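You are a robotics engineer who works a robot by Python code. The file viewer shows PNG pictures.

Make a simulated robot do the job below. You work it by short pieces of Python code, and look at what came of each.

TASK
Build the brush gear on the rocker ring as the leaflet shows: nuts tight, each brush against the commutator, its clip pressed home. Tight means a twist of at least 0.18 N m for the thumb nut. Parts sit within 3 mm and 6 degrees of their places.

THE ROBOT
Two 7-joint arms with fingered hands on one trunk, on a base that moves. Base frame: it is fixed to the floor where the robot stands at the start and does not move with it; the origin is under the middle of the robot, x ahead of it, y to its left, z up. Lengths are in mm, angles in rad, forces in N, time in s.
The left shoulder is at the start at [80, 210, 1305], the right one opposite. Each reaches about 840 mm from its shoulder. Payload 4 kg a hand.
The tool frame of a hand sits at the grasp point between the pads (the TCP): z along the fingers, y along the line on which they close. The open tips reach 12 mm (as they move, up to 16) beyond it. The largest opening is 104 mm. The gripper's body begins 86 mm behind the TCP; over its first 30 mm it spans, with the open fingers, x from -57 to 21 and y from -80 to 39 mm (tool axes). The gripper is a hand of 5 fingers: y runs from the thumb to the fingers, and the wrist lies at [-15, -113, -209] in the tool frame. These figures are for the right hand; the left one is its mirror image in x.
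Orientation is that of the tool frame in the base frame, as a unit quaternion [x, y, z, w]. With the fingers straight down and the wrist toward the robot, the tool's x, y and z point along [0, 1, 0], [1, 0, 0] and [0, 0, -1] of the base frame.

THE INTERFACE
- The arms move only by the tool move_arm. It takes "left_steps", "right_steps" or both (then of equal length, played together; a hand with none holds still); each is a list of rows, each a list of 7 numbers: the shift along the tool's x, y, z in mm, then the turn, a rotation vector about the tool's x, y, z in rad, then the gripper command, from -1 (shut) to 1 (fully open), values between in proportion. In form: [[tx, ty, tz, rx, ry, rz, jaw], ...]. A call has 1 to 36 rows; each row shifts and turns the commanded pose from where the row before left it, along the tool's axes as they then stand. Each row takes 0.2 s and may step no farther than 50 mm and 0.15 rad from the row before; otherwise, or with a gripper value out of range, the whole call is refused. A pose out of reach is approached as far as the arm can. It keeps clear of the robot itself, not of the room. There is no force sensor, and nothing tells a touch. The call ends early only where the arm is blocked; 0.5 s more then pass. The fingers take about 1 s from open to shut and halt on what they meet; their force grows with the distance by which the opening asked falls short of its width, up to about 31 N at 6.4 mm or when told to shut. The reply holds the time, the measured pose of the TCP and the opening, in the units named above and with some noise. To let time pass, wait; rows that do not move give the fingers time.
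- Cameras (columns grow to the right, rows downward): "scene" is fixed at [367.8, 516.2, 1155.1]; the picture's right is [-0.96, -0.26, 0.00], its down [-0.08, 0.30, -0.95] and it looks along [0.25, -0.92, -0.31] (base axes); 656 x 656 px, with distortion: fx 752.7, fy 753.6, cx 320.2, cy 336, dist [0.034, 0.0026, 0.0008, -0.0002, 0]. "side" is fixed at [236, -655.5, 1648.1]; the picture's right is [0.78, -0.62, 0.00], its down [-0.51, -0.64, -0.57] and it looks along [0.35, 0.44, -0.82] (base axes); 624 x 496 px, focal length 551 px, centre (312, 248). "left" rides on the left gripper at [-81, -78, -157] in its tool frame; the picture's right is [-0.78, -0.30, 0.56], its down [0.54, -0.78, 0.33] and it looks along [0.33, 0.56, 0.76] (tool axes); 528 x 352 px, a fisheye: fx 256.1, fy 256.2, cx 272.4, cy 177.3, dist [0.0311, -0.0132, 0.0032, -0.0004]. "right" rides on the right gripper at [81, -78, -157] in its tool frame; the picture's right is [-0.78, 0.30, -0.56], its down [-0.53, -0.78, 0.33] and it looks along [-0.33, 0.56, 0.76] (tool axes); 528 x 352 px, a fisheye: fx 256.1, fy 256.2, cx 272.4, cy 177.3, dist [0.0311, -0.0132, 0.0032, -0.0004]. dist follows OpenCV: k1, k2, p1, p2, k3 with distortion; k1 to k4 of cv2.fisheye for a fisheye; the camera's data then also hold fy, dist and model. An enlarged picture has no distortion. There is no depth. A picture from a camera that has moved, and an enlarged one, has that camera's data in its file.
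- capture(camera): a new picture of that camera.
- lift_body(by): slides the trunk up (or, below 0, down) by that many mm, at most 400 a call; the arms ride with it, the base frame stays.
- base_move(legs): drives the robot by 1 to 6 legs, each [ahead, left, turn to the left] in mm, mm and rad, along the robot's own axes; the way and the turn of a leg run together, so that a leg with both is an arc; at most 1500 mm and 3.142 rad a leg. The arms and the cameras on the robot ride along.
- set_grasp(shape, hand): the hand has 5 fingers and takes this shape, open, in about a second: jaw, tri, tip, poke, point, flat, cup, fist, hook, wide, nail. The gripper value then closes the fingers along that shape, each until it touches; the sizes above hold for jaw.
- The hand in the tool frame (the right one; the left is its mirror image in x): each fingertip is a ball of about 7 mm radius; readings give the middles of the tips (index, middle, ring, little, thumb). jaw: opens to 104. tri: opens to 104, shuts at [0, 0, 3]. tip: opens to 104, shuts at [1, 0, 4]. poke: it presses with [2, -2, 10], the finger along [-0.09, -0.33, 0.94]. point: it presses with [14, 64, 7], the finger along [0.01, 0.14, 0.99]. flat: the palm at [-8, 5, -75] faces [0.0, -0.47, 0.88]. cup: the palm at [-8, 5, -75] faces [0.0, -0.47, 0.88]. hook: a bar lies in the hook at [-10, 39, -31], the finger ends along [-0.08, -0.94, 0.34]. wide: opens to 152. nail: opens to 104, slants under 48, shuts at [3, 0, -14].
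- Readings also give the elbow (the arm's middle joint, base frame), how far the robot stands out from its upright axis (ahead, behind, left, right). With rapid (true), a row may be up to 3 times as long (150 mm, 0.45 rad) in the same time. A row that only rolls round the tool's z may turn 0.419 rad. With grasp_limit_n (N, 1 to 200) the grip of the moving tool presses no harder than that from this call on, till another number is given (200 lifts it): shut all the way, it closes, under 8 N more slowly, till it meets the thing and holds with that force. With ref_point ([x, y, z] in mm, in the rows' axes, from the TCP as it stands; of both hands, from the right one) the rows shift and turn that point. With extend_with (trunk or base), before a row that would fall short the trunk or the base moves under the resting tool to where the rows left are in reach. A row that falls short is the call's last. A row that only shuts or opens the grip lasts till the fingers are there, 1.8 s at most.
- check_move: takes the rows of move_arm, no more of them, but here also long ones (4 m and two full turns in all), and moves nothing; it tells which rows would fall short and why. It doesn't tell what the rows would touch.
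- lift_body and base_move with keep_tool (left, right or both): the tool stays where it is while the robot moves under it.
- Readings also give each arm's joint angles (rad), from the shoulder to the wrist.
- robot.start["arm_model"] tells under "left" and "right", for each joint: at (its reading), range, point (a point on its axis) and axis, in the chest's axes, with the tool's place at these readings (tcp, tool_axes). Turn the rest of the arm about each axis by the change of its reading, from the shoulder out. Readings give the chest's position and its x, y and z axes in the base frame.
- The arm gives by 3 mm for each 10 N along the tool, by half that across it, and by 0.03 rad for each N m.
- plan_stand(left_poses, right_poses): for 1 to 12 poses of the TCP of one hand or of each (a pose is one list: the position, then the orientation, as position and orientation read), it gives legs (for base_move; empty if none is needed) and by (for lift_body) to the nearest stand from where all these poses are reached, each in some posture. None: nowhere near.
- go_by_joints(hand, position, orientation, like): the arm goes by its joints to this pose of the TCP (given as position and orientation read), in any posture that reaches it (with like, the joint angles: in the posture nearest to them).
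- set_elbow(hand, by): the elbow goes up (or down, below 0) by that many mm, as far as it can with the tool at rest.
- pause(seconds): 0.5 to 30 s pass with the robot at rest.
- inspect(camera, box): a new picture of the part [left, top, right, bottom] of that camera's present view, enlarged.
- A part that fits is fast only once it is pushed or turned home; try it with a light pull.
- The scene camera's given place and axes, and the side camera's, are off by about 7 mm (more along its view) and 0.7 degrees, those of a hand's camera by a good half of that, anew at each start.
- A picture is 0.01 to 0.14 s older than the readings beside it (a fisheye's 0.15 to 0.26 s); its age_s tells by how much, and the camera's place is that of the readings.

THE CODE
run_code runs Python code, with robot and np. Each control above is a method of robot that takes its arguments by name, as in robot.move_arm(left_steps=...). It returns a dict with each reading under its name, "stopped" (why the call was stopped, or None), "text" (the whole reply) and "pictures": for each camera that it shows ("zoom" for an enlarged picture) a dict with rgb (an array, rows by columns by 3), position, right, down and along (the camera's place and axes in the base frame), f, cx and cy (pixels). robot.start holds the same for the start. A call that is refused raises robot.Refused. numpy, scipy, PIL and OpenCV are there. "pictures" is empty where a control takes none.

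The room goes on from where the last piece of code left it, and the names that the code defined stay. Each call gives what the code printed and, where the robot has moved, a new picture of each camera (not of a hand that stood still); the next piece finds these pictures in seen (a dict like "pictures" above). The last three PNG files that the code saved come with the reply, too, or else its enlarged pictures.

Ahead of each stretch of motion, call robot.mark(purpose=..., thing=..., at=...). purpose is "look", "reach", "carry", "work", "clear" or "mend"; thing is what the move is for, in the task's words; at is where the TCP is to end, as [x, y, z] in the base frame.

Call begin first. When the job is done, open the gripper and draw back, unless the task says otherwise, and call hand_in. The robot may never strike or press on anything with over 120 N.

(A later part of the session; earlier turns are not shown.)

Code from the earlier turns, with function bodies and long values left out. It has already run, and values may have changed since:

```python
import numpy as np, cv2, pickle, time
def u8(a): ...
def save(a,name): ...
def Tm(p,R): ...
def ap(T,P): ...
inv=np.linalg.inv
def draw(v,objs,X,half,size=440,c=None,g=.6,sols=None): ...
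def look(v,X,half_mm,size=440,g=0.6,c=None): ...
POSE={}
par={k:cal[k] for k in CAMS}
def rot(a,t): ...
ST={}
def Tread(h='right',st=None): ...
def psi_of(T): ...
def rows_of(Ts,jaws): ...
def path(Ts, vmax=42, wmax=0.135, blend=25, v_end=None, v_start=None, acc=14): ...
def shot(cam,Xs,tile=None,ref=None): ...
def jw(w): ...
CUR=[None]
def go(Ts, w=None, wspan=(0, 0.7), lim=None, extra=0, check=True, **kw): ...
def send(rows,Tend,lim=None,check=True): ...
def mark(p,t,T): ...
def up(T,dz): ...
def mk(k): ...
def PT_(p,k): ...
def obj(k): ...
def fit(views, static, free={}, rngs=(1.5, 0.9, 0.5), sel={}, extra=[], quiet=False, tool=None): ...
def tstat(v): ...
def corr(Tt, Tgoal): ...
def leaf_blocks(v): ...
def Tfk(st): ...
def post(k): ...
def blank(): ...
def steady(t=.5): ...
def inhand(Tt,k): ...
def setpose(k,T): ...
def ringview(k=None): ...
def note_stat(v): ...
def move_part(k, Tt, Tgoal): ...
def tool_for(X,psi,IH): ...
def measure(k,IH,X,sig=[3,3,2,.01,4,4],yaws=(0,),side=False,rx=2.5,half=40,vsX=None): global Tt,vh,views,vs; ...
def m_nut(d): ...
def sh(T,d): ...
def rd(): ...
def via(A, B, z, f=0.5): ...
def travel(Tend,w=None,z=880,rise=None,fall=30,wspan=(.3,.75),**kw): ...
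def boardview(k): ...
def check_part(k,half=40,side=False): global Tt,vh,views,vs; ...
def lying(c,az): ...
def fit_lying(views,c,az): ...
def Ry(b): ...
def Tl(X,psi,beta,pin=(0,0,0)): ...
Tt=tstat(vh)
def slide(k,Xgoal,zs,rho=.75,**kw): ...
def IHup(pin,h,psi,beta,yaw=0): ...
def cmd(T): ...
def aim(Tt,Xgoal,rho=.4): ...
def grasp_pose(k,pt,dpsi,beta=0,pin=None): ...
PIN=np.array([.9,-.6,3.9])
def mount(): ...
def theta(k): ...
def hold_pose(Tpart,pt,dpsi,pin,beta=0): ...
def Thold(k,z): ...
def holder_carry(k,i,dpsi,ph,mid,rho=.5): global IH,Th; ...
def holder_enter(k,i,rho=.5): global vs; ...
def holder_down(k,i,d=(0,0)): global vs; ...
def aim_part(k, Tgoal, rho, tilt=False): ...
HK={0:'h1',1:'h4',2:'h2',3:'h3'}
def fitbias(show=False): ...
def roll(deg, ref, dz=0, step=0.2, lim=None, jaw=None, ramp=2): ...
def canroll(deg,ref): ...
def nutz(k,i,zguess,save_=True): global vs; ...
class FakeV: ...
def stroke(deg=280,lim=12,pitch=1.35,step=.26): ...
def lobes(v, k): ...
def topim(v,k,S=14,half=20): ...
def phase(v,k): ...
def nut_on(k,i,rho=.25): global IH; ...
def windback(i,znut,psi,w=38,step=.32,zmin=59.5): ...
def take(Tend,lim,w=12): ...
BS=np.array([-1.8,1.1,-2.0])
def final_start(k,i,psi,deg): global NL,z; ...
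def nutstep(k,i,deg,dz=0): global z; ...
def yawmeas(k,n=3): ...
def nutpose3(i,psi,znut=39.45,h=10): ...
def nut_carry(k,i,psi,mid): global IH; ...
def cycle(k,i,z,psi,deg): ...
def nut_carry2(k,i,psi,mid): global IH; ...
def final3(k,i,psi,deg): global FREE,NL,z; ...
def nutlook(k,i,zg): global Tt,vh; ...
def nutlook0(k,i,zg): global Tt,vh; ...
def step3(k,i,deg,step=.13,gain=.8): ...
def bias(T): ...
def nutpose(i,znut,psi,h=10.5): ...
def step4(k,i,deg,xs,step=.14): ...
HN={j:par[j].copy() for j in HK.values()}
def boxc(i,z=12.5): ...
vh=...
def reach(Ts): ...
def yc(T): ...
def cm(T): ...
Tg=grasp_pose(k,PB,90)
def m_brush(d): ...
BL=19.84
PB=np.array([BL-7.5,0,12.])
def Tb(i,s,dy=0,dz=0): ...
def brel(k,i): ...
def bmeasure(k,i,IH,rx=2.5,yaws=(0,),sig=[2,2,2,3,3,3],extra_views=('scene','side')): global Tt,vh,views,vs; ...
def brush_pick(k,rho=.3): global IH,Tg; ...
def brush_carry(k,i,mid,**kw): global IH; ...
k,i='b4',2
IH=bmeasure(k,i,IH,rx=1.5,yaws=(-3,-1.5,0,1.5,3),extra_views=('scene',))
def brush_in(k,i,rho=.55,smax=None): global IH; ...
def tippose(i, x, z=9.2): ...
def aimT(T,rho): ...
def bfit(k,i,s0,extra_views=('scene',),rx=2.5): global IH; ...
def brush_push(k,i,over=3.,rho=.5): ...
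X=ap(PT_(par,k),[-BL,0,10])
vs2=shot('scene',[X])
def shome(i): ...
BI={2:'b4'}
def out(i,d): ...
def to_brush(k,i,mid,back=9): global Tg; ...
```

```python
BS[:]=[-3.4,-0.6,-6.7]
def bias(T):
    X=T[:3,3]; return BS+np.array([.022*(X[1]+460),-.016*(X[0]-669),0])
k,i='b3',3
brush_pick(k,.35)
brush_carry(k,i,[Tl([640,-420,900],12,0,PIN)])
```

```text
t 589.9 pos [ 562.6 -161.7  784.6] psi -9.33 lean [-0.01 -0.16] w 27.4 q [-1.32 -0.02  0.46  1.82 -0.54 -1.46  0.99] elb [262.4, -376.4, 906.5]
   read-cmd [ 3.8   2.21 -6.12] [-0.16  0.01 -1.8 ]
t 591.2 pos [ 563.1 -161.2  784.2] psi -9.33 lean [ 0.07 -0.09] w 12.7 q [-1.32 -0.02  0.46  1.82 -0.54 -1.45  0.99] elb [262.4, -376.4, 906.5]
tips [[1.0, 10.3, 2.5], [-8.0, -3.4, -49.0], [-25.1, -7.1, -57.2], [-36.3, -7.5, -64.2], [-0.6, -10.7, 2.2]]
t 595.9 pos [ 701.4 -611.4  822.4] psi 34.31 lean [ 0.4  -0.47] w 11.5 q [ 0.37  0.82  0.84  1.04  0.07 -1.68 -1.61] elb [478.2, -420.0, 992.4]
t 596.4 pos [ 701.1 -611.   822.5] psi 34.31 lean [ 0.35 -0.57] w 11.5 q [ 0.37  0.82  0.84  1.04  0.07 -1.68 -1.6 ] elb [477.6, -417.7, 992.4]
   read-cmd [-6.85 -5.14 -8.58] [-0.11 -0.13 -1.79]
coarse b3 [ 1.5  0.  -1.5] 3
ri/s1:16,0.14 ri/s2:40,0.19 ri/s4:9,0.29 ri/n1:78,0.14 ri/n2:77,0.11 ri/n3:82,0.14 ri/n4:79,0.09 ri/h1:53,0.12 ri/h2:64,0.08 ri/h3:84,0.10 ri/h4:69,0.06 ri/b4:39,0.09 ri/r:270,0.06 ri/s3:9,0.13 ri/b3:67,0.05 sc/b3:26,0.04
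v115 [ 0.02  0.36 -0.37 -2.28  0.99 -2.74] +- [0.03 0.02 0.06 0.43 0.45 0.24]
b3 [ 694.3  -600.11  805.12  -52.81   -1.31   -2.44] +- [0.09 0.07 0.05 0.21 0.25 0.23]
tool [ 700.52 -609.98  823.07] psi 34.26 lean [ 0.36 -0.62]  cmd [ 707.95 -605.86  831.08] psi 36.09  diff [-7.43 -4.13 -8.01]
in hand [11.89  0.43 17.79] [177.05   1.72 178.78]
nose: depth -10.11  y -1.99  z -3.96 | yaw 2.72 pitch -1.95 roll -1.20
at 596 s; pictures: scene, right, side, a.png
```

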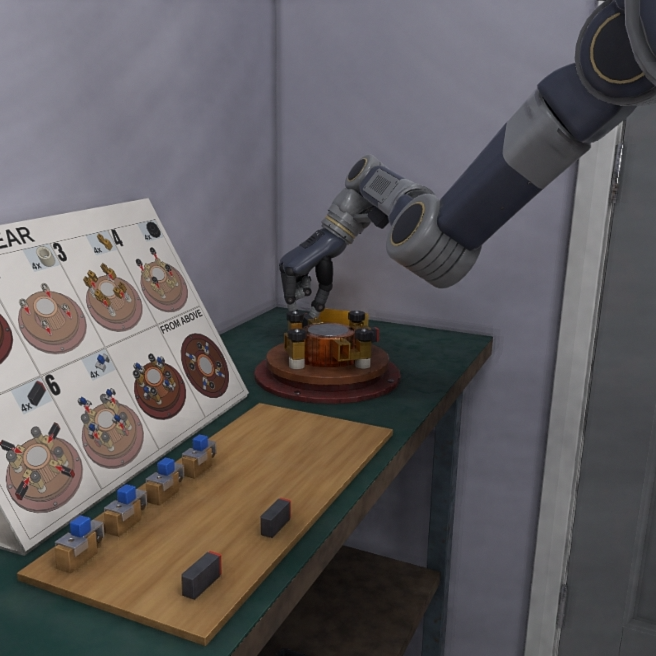

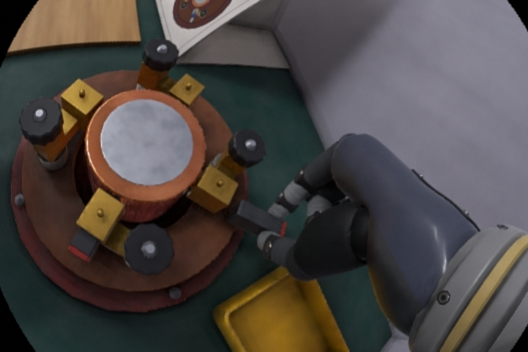

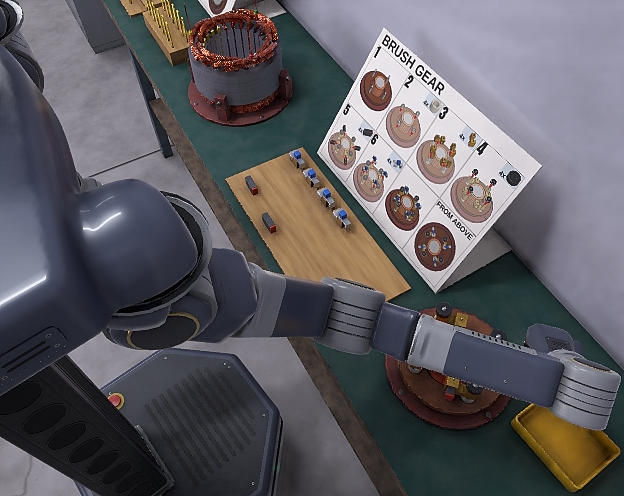

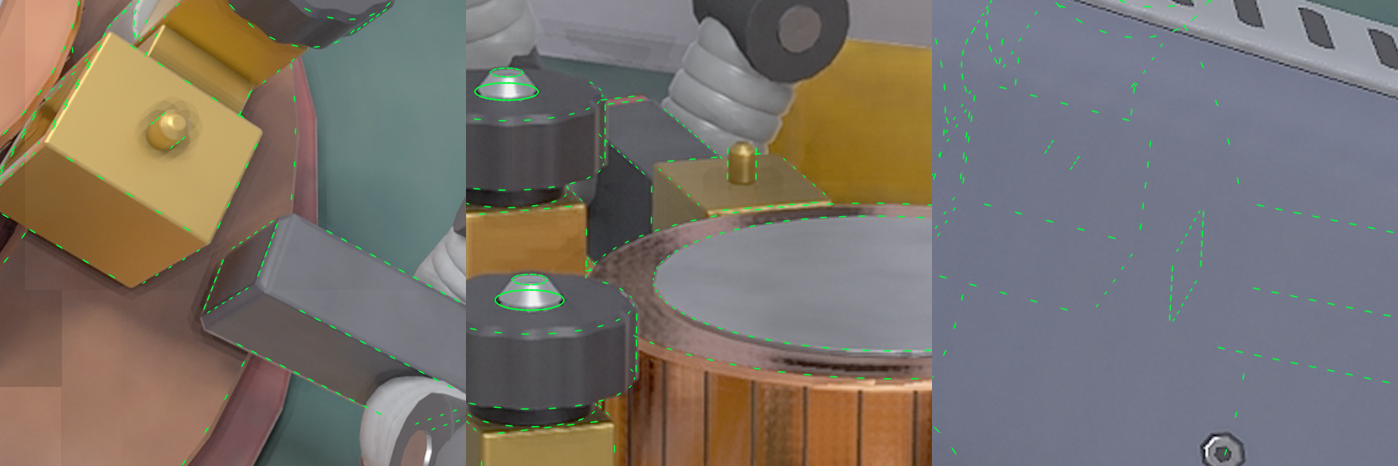

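```python
def brush_align(k,i,s=-1.5,rho=.55,tilt=True,ev=('scene',)):
    global IH
    go([aim_part(k,Tb(i,s),rho,tilt=tilt)],vmax=4,acc=3); steady()
    IH=bmeasure(k,i,IH,rx=1.5,yaws=(-3,-1.5,0,1.5,3),extra_views=ev); return brel(k,i)
BS[:]=[-3.7,-1.4,-7.0]
n,e=brush_align(k,i,-1.8)
```

```text
t 598.0 pos [ 695.3 -603.6  825.2] psi 32.09 lean [0.17 1.74] w 11.5 q [ 0.35  0.81  0.86  1.08  0.09 -1.71 -1.56] elb [476.8, -414.7, 989.9]
t 598.5 pos [ 695.  -603.2  825.2] psi 32.09 lean [0.07 1.79] w 11.5 q [ 0.35  0.81  0.86  1.08  0.09 -1.71 -1.56] elb [476.8, -414.7, 989.9]
coarse b3 [0. 0. 0.] 0
ri/s1:18,0.17 ri/s2:42,0.19 ri/s4:11,0.27 ri/n1:74,0.12 ri/n2:80,0.11 ri/n3:77,0.14 ri/n4:77,0.09 ri/h1:55,0.12 ri/h2:63,0.09 ri/h3:85,0.10 ri/h4:69,0.07 ri/b4:35,0.11 ri/r:275,0.05 ri/s3:10,0.04 ri/b3:49,0.05 sc/b3:27,0.06
v116 [ 0.16  0.17  0.31 -3.54  2.04 -0.62] +- [0.03 0.02 0.05 0.45 0.44 0.24]
b3 [ 689.92 -591.69  808.01  -55.64   -1.02    0.13] +- [0.09 0.08 0.05 0.25 0.25 0.23]
tool [ 696.1  -602.62  825.5 ] psi 32.05 lean [0.14 1.67]  cmd [ 703.38 -600.04  833.39] psi 33.39  diff [-7.28 -2.58 -7.89]
in hand [12.13  0.26 17.79] [177.7    1.17 177.92]
nose: depth -1.14  y 0.12  z -0.08 | yaw -0.14 pitch 0.63 roll -0.94
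nose: depth -1.14  y 0.12  z -0.08 | yaw -0.14 pitch 0.63 roll -0.94
at 598 s; pictures: scene, right, side, a.png
```

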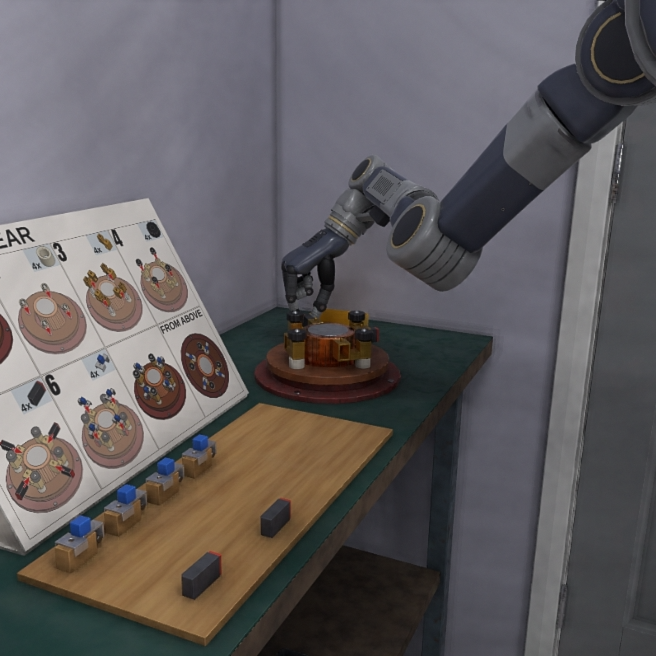

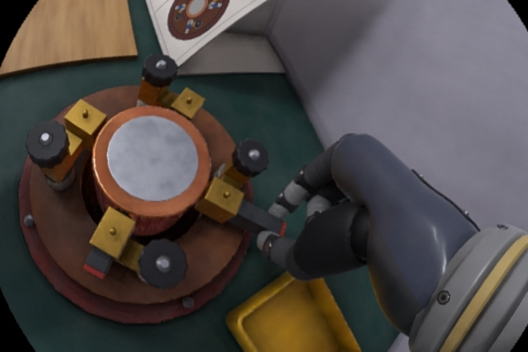

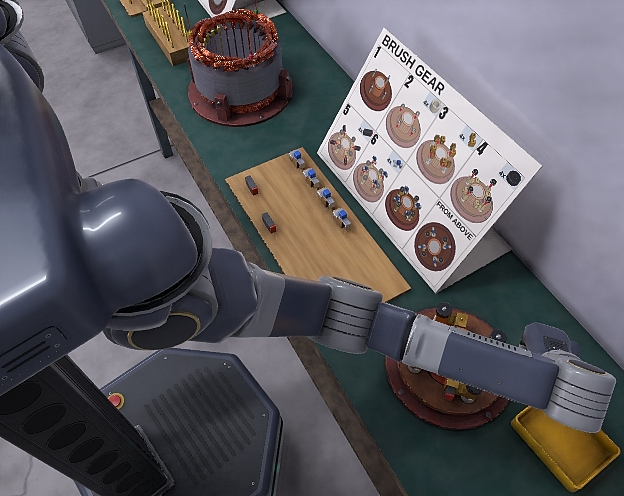

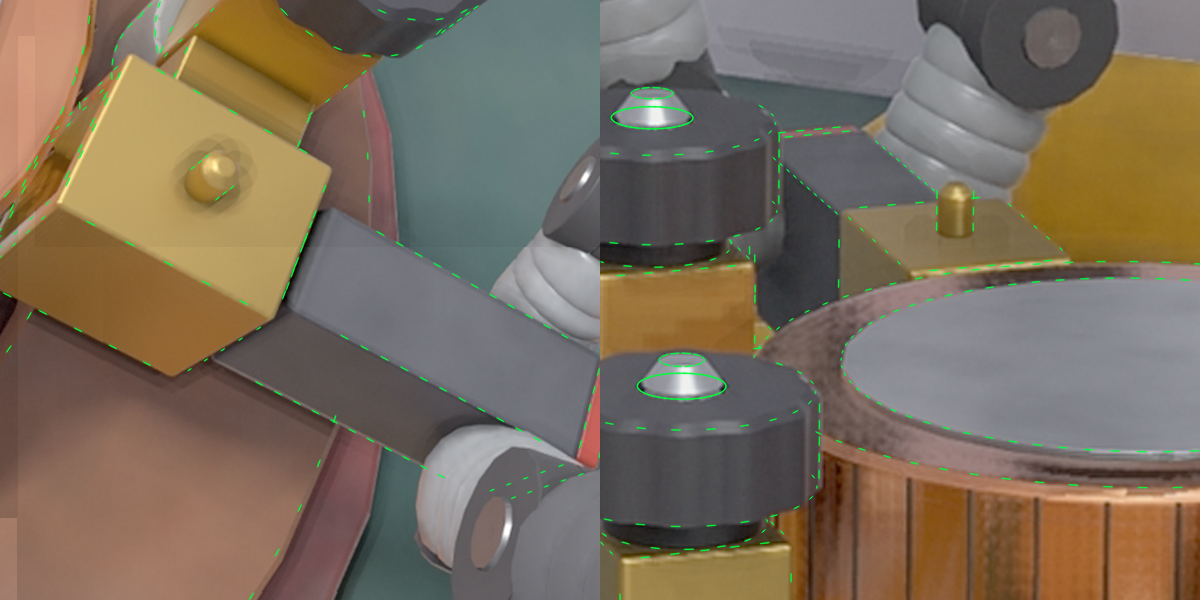

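```python
def brush_push(k,i,over=2.2,rho=.5,w=3.5):
    s=-brel(k,i)[0][0]; xe=2*BL-s; sh_=shome(i)
    Tback=aimT(tippose(i,xe+10.5),rho); Tend=aimT(tippose(i,2*BL-sh_+6.6-over),rho)
    mark('work','brush',tippose(i,2*BL-sh_+6.6))
    P1=path([CUR[0],Tback],vmax=6,acc=3); P2=path([Tback,Tend],vmax=4,acc=2,v_end=.8)
    rows=[[0,0,0,0,0,0,jw(22)]]+rows_of(P1,[jw(22)]*(len(P1)-1))+[[0,0,0,0,0,0,jw(w)]]+rows_of(P2,[jw(w)]*(len(P2)-1))
    send(rows,Tend); steady(); rd(); print(ST['right_fingertips']); bfit(k,i,sh_)
    print('push back %.1f mm'%((Tt[:3,3]-CUR[0][:3,3]-bias(CUR[0]))@PT_(par,HK[i])[:3,0]))
BS[:]=[-4.0,-1.8,-7.5]
brush_in(k,i,rho=.7)
n,e=brel(k,i); assert -n[0]>13.5 and abs(n[1])<1 and abs(n[2])<1.2
brush_push(k,i)
```

```text
t 600.1 pos [ 685.7 -589.1  825.4] psi 32.19 lean [0.23 1.84] w 11.5 q [ 0.3   0.76  0.87  1.17  0.11 -1.74 -1.54] elb [467.7, -400.8, 979.8]
t 600.6 pos [ 685.7 -589.1  825.4] psi 32.19 lean [0.17 1.74] w 11.5 q [ 0.3   0.76  0.87  1.17  0.11 -1.74 -1.54] elb [467.7, -400.8, 979.8]
   read-cmd [-8.52 -2.26 -8.03] [-0.1  -0.02 -1.34]
coarse b3 [0. 0. 0.] 0
ri/s1:20,0.19 ri/s2:42,0.18 ri/s4:21,0.25 ri/n1:73,0.14 ri/n2:77,0.09 ri/n3:84,0.14 ri/n4:80,0.14 ri/h1:53,0.10 ri/h2:62,0.11 ri/h3:74,0.15 ri/h4:73,0.06 ri/b4:36,0.10 ri/r:273,0.07 ri/s3:12,0.06 ri/b3:30,0.04 sc/b3:14,0.08
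v117 [ 0.01 -0.07  0.91 -0.62  0.68 -1.2 ] +- [0.02 0.02 0.05 0.46 0.43 0.24]
b3 [ 680.16 -578.25  808.86  -55.39   -0.83   -1.11] +- [0.2  0.14 0.16 0.59 0.32 0.7 ]
tool [ 686.17 -588.91  826.73] psi 32.07 lean [0.15 1.68]  cmd [ 694.22 -586.84  833.43] psi 33.53  diff [-8.05 -2.07 -6.71]
in hand [11.8   0.25 18.15] [177.43   2.41 178.1 ]
nose: depth 15.67  y -0.44  z 0.48 | yaw 0.12 pitch -0.62 roll -0.75
15.091540604282802 [[1.0, 10.3, 2.5], [-7.8, -3.0, -59.4], [-24.8, -4.1, -65.6], [-37.8, -5.0, -70.8], [-0.6, -10.7, 2.2]]
nose: depth 15.67  y -0.44  z 0.48 | yaw 0.12 pitch -0.62 roll -0.75
nose: depth 15.67  y -0.44  z 0.48 | yaw 0.12 pitch -0.62 roll -0.75
t 605.3 pos [ 689.3 -587.   823.1] psi 34.14 lean [-0.21  2.06] w 3.0 q [ 0.32  0.77  0.85  1.13  0.12 -1.74 -1.57] elb [467.9, -404.9, 982.2]
t 605.8 pos [ 689.6 -587.2  823. ] psi 34.14 lean [-0.16  1.9 ] w 2.0 q [ 0.32  0.77  0.85  1.13  0.11 -1.74 -1.57] elb [471.3, -403.3, 982.1]
   read-cmd [-7.14 -0.11 -5.19] [ 0.06  0.25 -1.81]
[[1.5, 9.9, 4.4], [-9.3, -4.6, -47.2], [-25.4, -7.1, -55.4], [-36.7, -8.1, -62.2], [-0.5, -10.7, 2.5]]
coarse b3 [-0.5  0.5  0.5] 0
ri/s1:20,0.17 ri/s2:43,0.20 ri/s4:16,0.10 ri/n1:77,0.11 ri/n2:76,0.10 ri/n3:81,0.14 ri/n4:81,0.14 ri/h1:52,0.10 ri/h2:57,0.10 ri/h3:71,0.15 ri/h4:71,0.08 ri/b4:29,0.10 ri/r:273,0.06 ri/s3:12,0.05 ri/b3:32,0.12 sc/b3:16,0.09
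v118 [ 0.28 -0.7   0.79 -2.76  1.17 -3.24] +- [0.02 0.02 0.05 0.45 0.43 0.24]
b3 [ 674.01 -569.46  808.07  -56.27   -0.44    1.1 ] +- [0.22 0.14 0.18 0.48 0.47 0.48]
tool [ 689.69 -588.22  822.76] psi 34.09 lean [-0.09  1.75]  cmd [ 696.74 -587.09  828.19] psi 35.95  diff [-7.05 -1.14 -5.43]
in hand [23.94 -2.71 15.28] [-179.62    0.4   178.66]
nose: depth 26.01  y -0.29  z 0.54 | yaw -0.77 pitch 1.60 roll -0.37
home depth 26.14653736398546
push back -1.0 mm
at 606 s; pictures: scene, right, side, a.png
```

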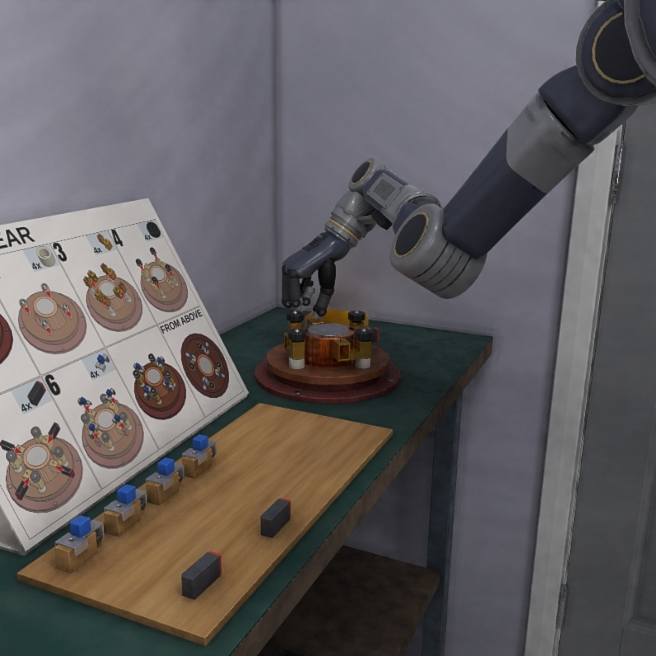

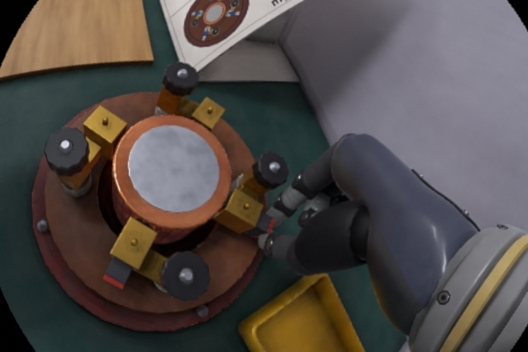

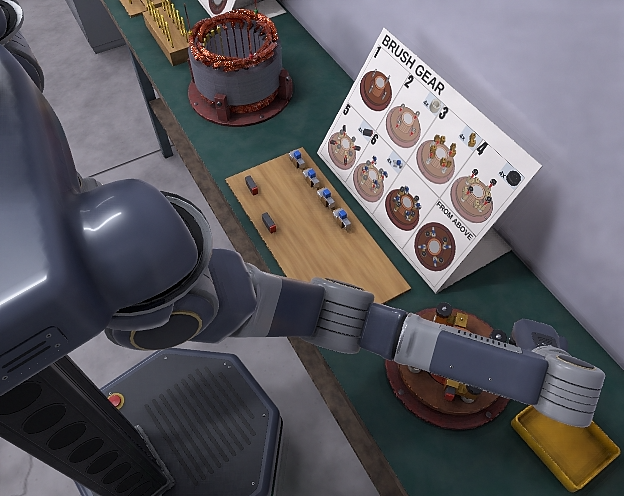

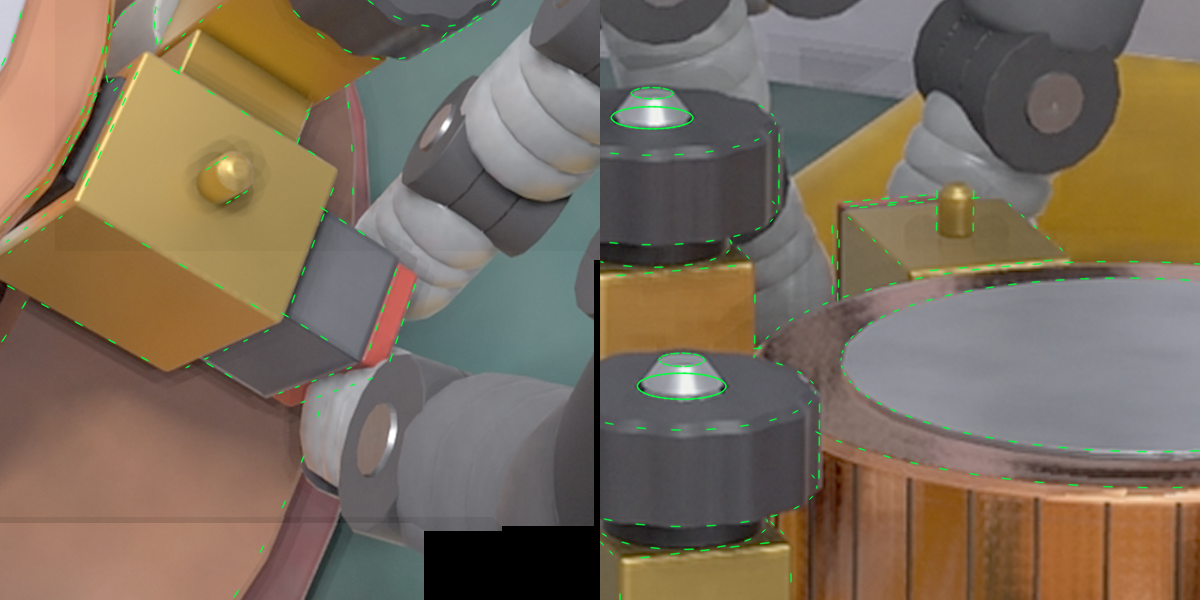

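```python
H=PT_(par,HK[i]); d0=Tt[:3,3]-CUR[0][:3,3]
go([sh(CUR[0],-2.4*H[:3,0]-1.2*H[:3,1]+[0,0,-1])],vmax=1.5,acc=1.5); steady(); bfit(k,i,shome(i),rx=1); print('give',(Tt[:3,3]-CUR[0][:3,3]-d0)@H[:3,0],ST['right_fingertips'])
```

```text
t 606.6 pos [ 689.  -590.3  821.6] psi 34.19 lean [-0.01  1.95] w 6.0 q [ 0.32  0.77  0.85  1.13  0.12 -1.74 -1.57] elb [467.3, -404.3, 983.3]
t 607.1 pos [ 689.  -590.5  821.8] psi 34.19 lean [-0.01  1.95] w 3.8 q [ 0.32  0.77  0.85  1.13  0.12 -1.74 -1.57] elb [467.3, -404.3, 983.3]
coarse b3 [-0.5 -1.   0.5] 0
ri/s1:20,0.20 ri/s2:43,0.14 ri/s4:17,0.09 ri/n1:76,0.11 ri/n2:74,0.10 ri/n3:81,0.14 ri/n4:81,0.14 ri/h1:51,0.12 ri/h2:58,0.10 ri/h3:70,0.15 ri/h4:71,0.10 ri/b4:30,0.09 ri/r:273,0.06 ri/s3:12,0.05 ri/b3:30,0.08 sc/b3:15,0.05
v119 [-0.28  0.65 -0.78 -2.75  0.67 -1.36] +- [0.02 0.02 0.05 0.45 0.43 0.23]
b3 [ 674.3  -569.58  807.62  -56.64   -0.23   -0.58] +- [0.23 0.14 0.18 0.48 0.5  0.5 ]
tool [ 688.89 -589.18  821.99] psi 34.12 lean [-0.07  1.72]  cmd [ 694.39 -585.79  827.17] psi 35.95  diff [-5.5  -3.39 -5.18]
in hand [24.03 -1.32 14.97] [-179.25    2.05  178.88]
nose: depth 26.05  y -0.03  z -0.49 | yaw -1.14 pitch -0.08 roll -0.16
home depth 26.14653736398546
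give 2.736249814080574 [[0.8, 9.6, 3.8], [-9.3, -4.6, -47.2], [-25.4, -7.1, -55.4], [-36.7, -8.1, -62.2], [0.2, -9.3, 3.0]]
at 607 s; pictures: scene, side, a.png
```

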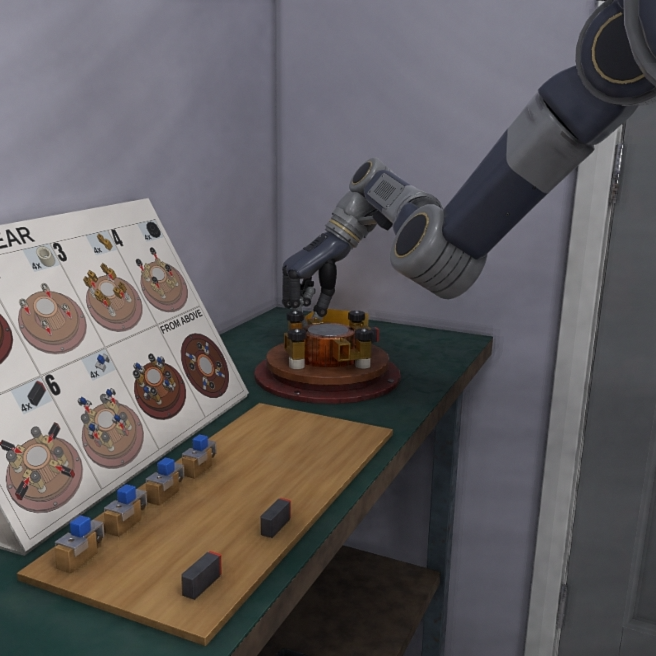

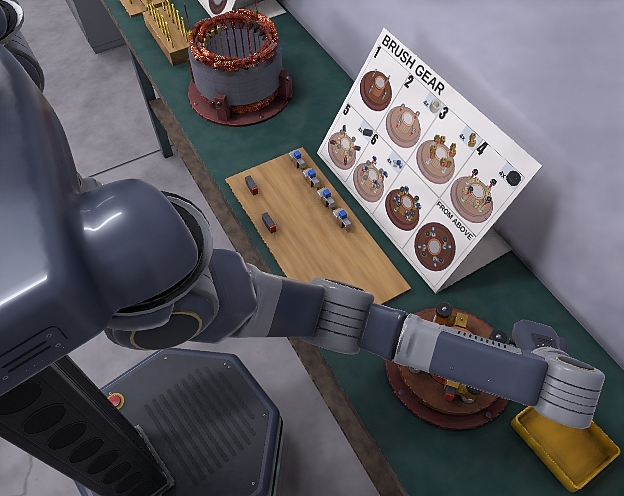

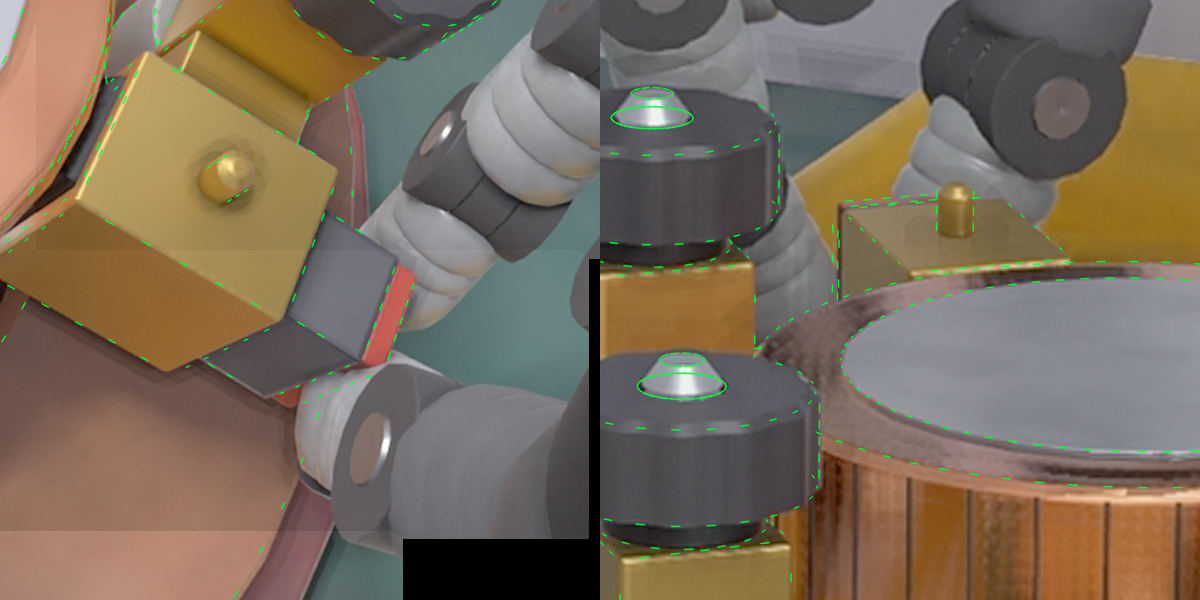

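```python
BI[3]='b3'
def to_brush(k,i,mid,back=9):
    global Tg
    Tg=grasp_pose(k,PB,90)
    mark('reach','brush',Tg)
    go([out(i,back),up(out(i,back+2),62)]+[cm(m) for m in mid]+[cm(up(Tg,66)),cm(up(Tg,24))],w=28,wspan=(0,.35),vmax=38,blend=(20))
    steady(); check_part(k)
BS[:]=[-3.6,-1.2,-6.7]
to_brush('b2',3,[Tl([640,-400,895],12,0,PIN)])
```

```text
t 612.0 pos [ 571.3 -100.   810.1] psi -9.08 lean [-0.32  0.03] w 27.9 q [-1.48  0.22  0.6   1.7  -0.66 -1.51  0.94] elb [270.9, -306.2, 906.9]
t 612.5 pos [ 571.3 -100.   810.1] psi -9.08 lean [-0.16  0.01] w 27.9 q [-1.48  0.22  0.6   1.7  -0.66 -1.51  0.94] elb [270.9, -306.2, 906.9]
ri/b1:75,0.06 ri/c1:110,0.09 ri/c2:104,0.05 ri/c3:99,0.05 ri/b2:75,0.02 sc/b2:77,0.04
v120 [ 0.33 -0.66  0.47 -1.95  0.39 -1.41] +- [0.04 0.06 0.12 0.58 0.79 0.37]
b2 [573.07 -88.07 767.81 -99.17] +- [0.04 0.1  0.07 0.12]
tool [ 571.19 -100.16  810.83] psi -9.11 lean [-0.16 -0.11]  cmd [ 567.31 -101.83  814.35] psi -7.54  diff [ 3.88  1.67 -3.52]
   read-cmd [ 3.99  1.83 -4.25] [ 0.01  0.16 -1.54]
moved [-0.01  0.24  0.07 -0.03]
at 613 s; pictures: scene, right, side, a.png
```

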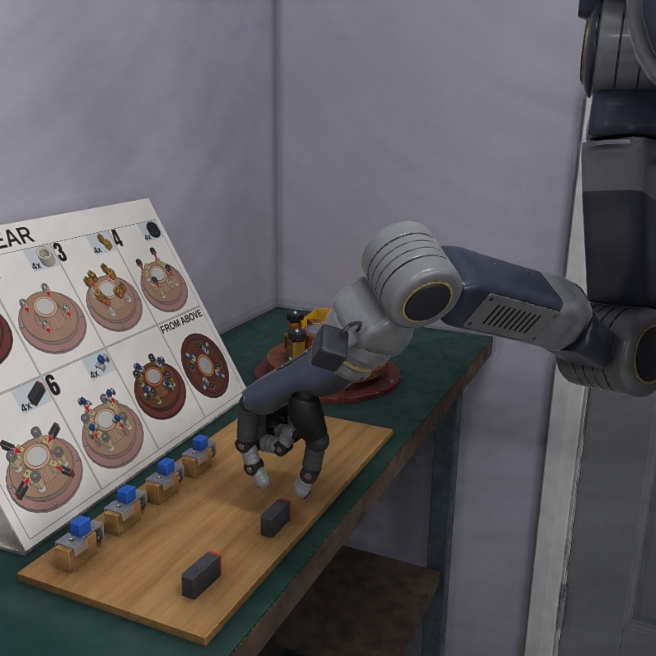

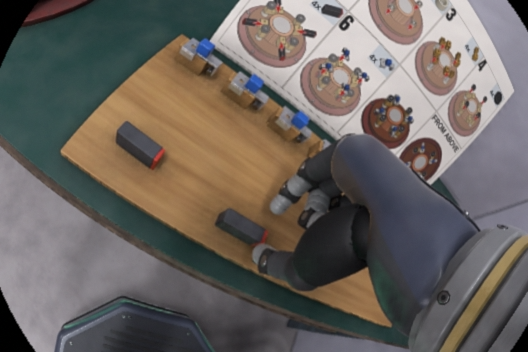

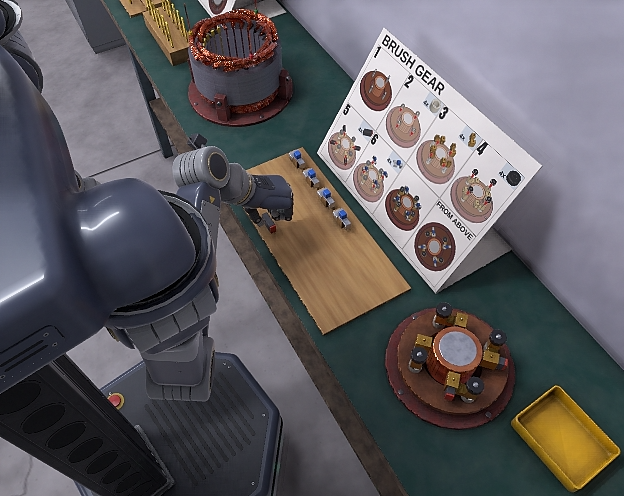

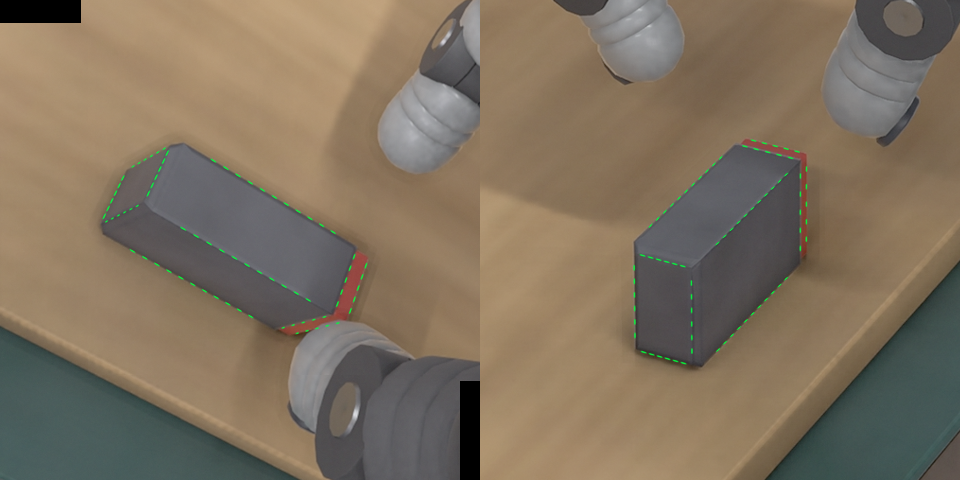

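```python
BS[:]=[-3.6,-0.8,-6.0]
k,i='b2',0
brush_pick(k,.35)
brush_carry(k,i,[Tl([655,-320,897],62,0,PIN)])
```

```text
t 613.8 pos [ 573.7 -101.1  783.3] psi -9.08 lean [-0.32  0.03] w 26.9 q [-1.47  0.19  0.6   1.64 -0.65 -1.44  0.99] elb [272.1, -314.6, 906.1]
   read-cmd [ 6.28  1.26 -5.55] [ 0.02  0.32 -1.48]
t 615.3 pos [ 573.8 -101.1  783.3] psi -9.08 lean [-0.32  0.03] w 10.9 q [-1.47  0.19  0.6   1.64 -0.65 -1.44  0.99] elb [270.7, -317.1, 905.9]
tips [[1.3, 10.5, 3.9], [-9.0, -3.3, -51.7], [-25.1, -7.5, -59.8], [-36.1, -6.5, -65.6], [-0.6, -11.8, 1.8]]
t 621.2 pos [ 728.1 -459.5  822.4] psi 124.69 lean [-1.42 -0.44] w 10.4 q [ 0.43  1.17 -0.71  0.26  1.08 -1.88 -2.4 ] elb [519.0, -482.4, 1074.0]
t 621.7 pos [ 728.  -459.5  822.3] psi 124.69 lean [-1.46 -0.33] w 10.4 q [ 0.43  1.17 -0.71  0.26  1.08 -1.88 -2.4 ] elb [519.0, -482.4, 1074.0]
   read-cmd [-1.6  -2.71 -6.35] [ 0.21  0.04 -1.65]
coarse b2 [0.5 0.5 0. ] 3
ri/s1:10,0.15 ri/s2:6,0.08 ri/s4:18,0.20 ri/n1:80,0.14 ri/n2:77,0.17 ri/n3:81,0.09 ri/n4:75,0.10 ri/h1:68,0.11 ri/h2:62,0.09 ri/h3:58,0.17 ri/h4:61,0.09 ri/b3:47,0.16 ri/b4:19,0.11 ri/r:268,0.06 ri/s3:41,0.09 ri/b2:65,0.04 sc/b2:54,0.08 si/b2:22,0.08
v121 [-0.13  0.56  0.24  0.14  1.87 -0.09] +- [0.02 0.03 0.06 0.45 0.44 0.23]
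b2 [ 718.94 -467.2   807.31   36.78   -0.16   -0.46] +- [0.05 0.07 0.04 0.16 0.27 0.15]
tool [ 728.79 -459.53  822.83] psi 124.62 lean [-1.4  -0.44]  cmd [ 729.6  -456.79  828.65] psi 126.34  diff [-0.81 -2.74 -5.83]
in hand [12.08 -0.83 15.81] [177.84   1.84 179.35]
nose: depth -9.53  y -3.19  z -0.37 | yaw 2.05 pitch -1.92 roll -0.58
at 622 s; pictures: scene, right, side, a.png
```

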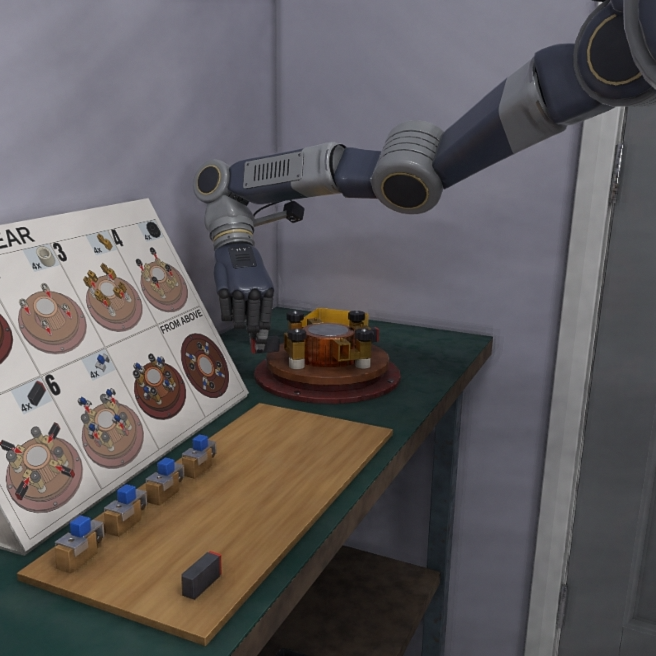

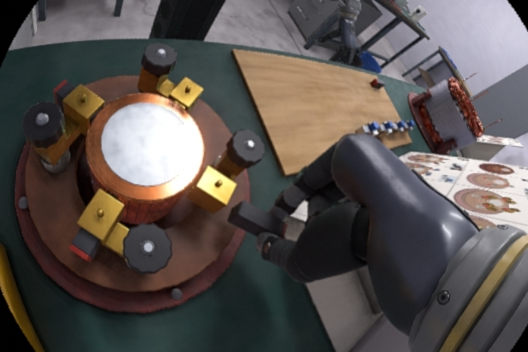

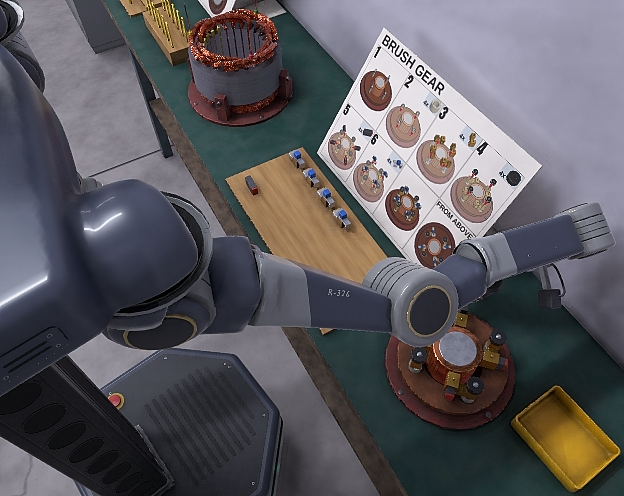

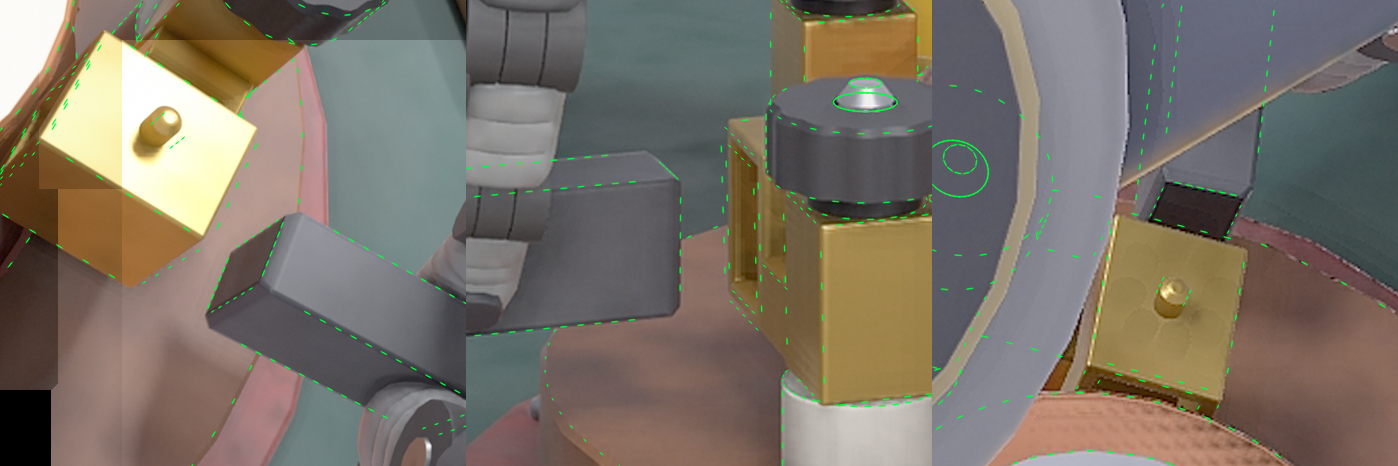

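```python
j='h1'; old=par[j].copy(); par[j][:]=[*HN[j][:2],805.45,34.3,0,0]
vs=shot('scene',[boxc(0),post(0)+[0,0,25]]); vd=shot('side',[boxc(0)])
fit([vh,vs,vd],[q for q in POSE if q!=j],{j:[.4,.4,.2,1.5,.4,.4]},rngs=(1.,.6,.4)); print(old); Tt=tstat(vh); brel(k,i)
al=[obj(q) for q in POSE]
save(np.hstack([draw(v,al,boxc(0),26,480) for v in (vh,vs,vd)]),'a.png')
```

```text
ri/s1:11,0.15 ri/s2:6,0.08 ri/s4:18,0.18 ri/n1:80,0.14 ri/n2:77,0.17 ri/n3:82,0.09 ri/n4:75,0.10 ri/h2:62,0.10 ri/h3:59,0.18 ri/h4:61,0.08 ri/b2:66,0.04 ri/b3:47,0.16 ri/b4:19,0.11 ri/r:268,0.06 ri/s3:41,0.08 ri/h1:89,0.06 sc/h1:77,0.07 si/h1:45,0.06
v121 [-0.13  0.55  0.23  0.15  1.88 -0.15] +- [0.02 0.02 0.05 0.45 0.41 0.22]
h1 [ 668.78 -460.28  805.46   33.52   -0.03    0.22] +- [0.05 0.06 0.05 0.08 0.12 0.12]
[ 668.4  -460.23  805.58   34.74    0.36    1.47]
tool [ 728.79 -459.54  822.82] psi 124.62 lean [-1.4  -0.43]  cmd [ 729.6  -456.79  828.65] psi 126.34  diff [-0.81 -2.74 -5.84]
nose: depth -10.25  y -2.64  z -0.86 | yaw 3.26 pitch -0.68 roll -0.15
at 622 s; pictures: a.png
```

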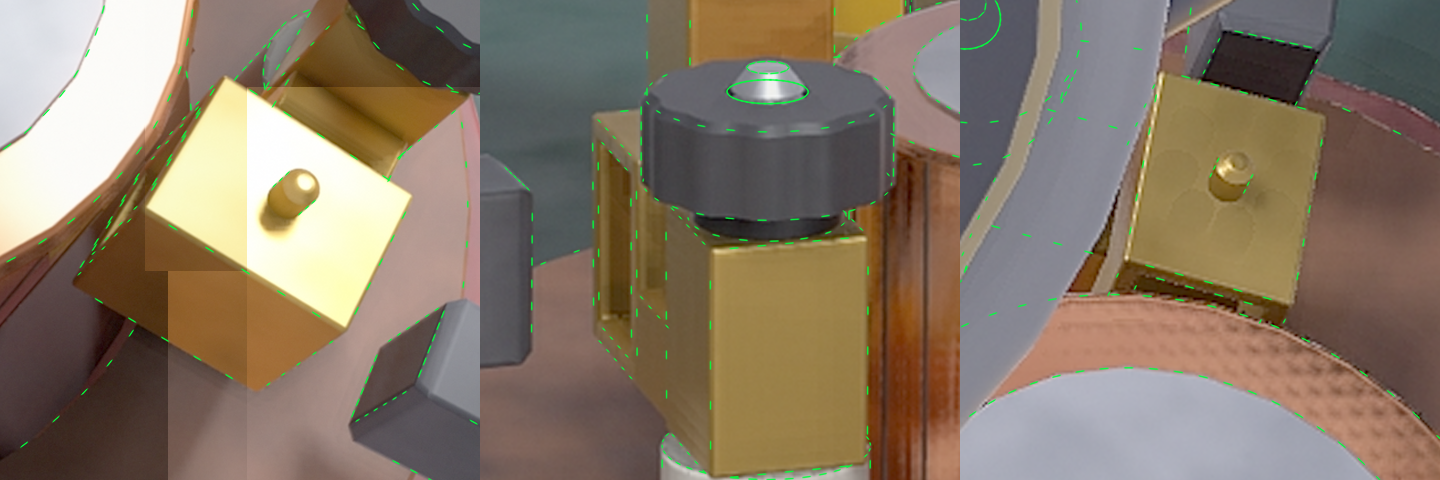

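```python
BS[:]=[-2.4,-0.9,-6.0]
n,e=brush_align(k,i,-1.8)
```

```text
t 622.6 pos [ 720.4 -464.6  823.8] psi 121.57 lean [-1.98 -0.56] w 10.4 q [ 0.48  1.12 -0.7   0.37  1.08 -1.9  -2.31] elb [505.2, -492.2, 1061.7]
t 623.1 pos [ 720.5 -464.6  823.9] psi 121.57 lean [-1.98 -0.56] w 10.4 q [ 0.48  1.12 -0.7   0.37  1.08 -1.9  -2.31] elb [503.9, -492.5, 1062.9]
coarse b2 [0. 0. 0.] -1.5
ri/s1:8,0.16 ri/s2:14,0.18 ri/s4:15,0.16 ri/n1:78,0.14 ri/n2:67,0.13 ri/n3:82,0.12 ri/n4:76,0.10 ri/h1:85,0.10 ri/h2:61,0.11 ri/h3:61,0.13 ri/h4:62,0.10 ri/b3:38,0.22 ri/b4:23,0.06 ri/r:265,0.08 ri/s3:40,0.09 ri/b2:42,0.10 sc/b2:55,0.07
v122 [-1.1   1.23  0.85  1.06 -0.03 -1.52] +- [0.02 0.03 0.06 0.46 0.46 0.24]
b2 [ 709.74 -471.37  807.67   32.92   -1.23    0.48] +- [0.06 0.08 0.04 0.27 0.3  0.18]
tool [ 720.08 -464.1   823.11] psi 121.52 lean [-1.88 -0.42]  cmd [ 722.98 -461.18  829.24] psi 123.07  diff [-2.9  -2.92 -6.13]
in hand [12.13 -0.96 15.82] [178.61   1.32 178.1 ]
nose: depth -0.40  y 0.49  z -0.22 | yaw -0.60 pitch 0.26 roll -1.20
nose: depth -0.40  y 0.49  z -0.22 | yaw -0.60 pitch 0.26 roll -1.20
at 623 s; pictures: scene, right, side, a.png
```

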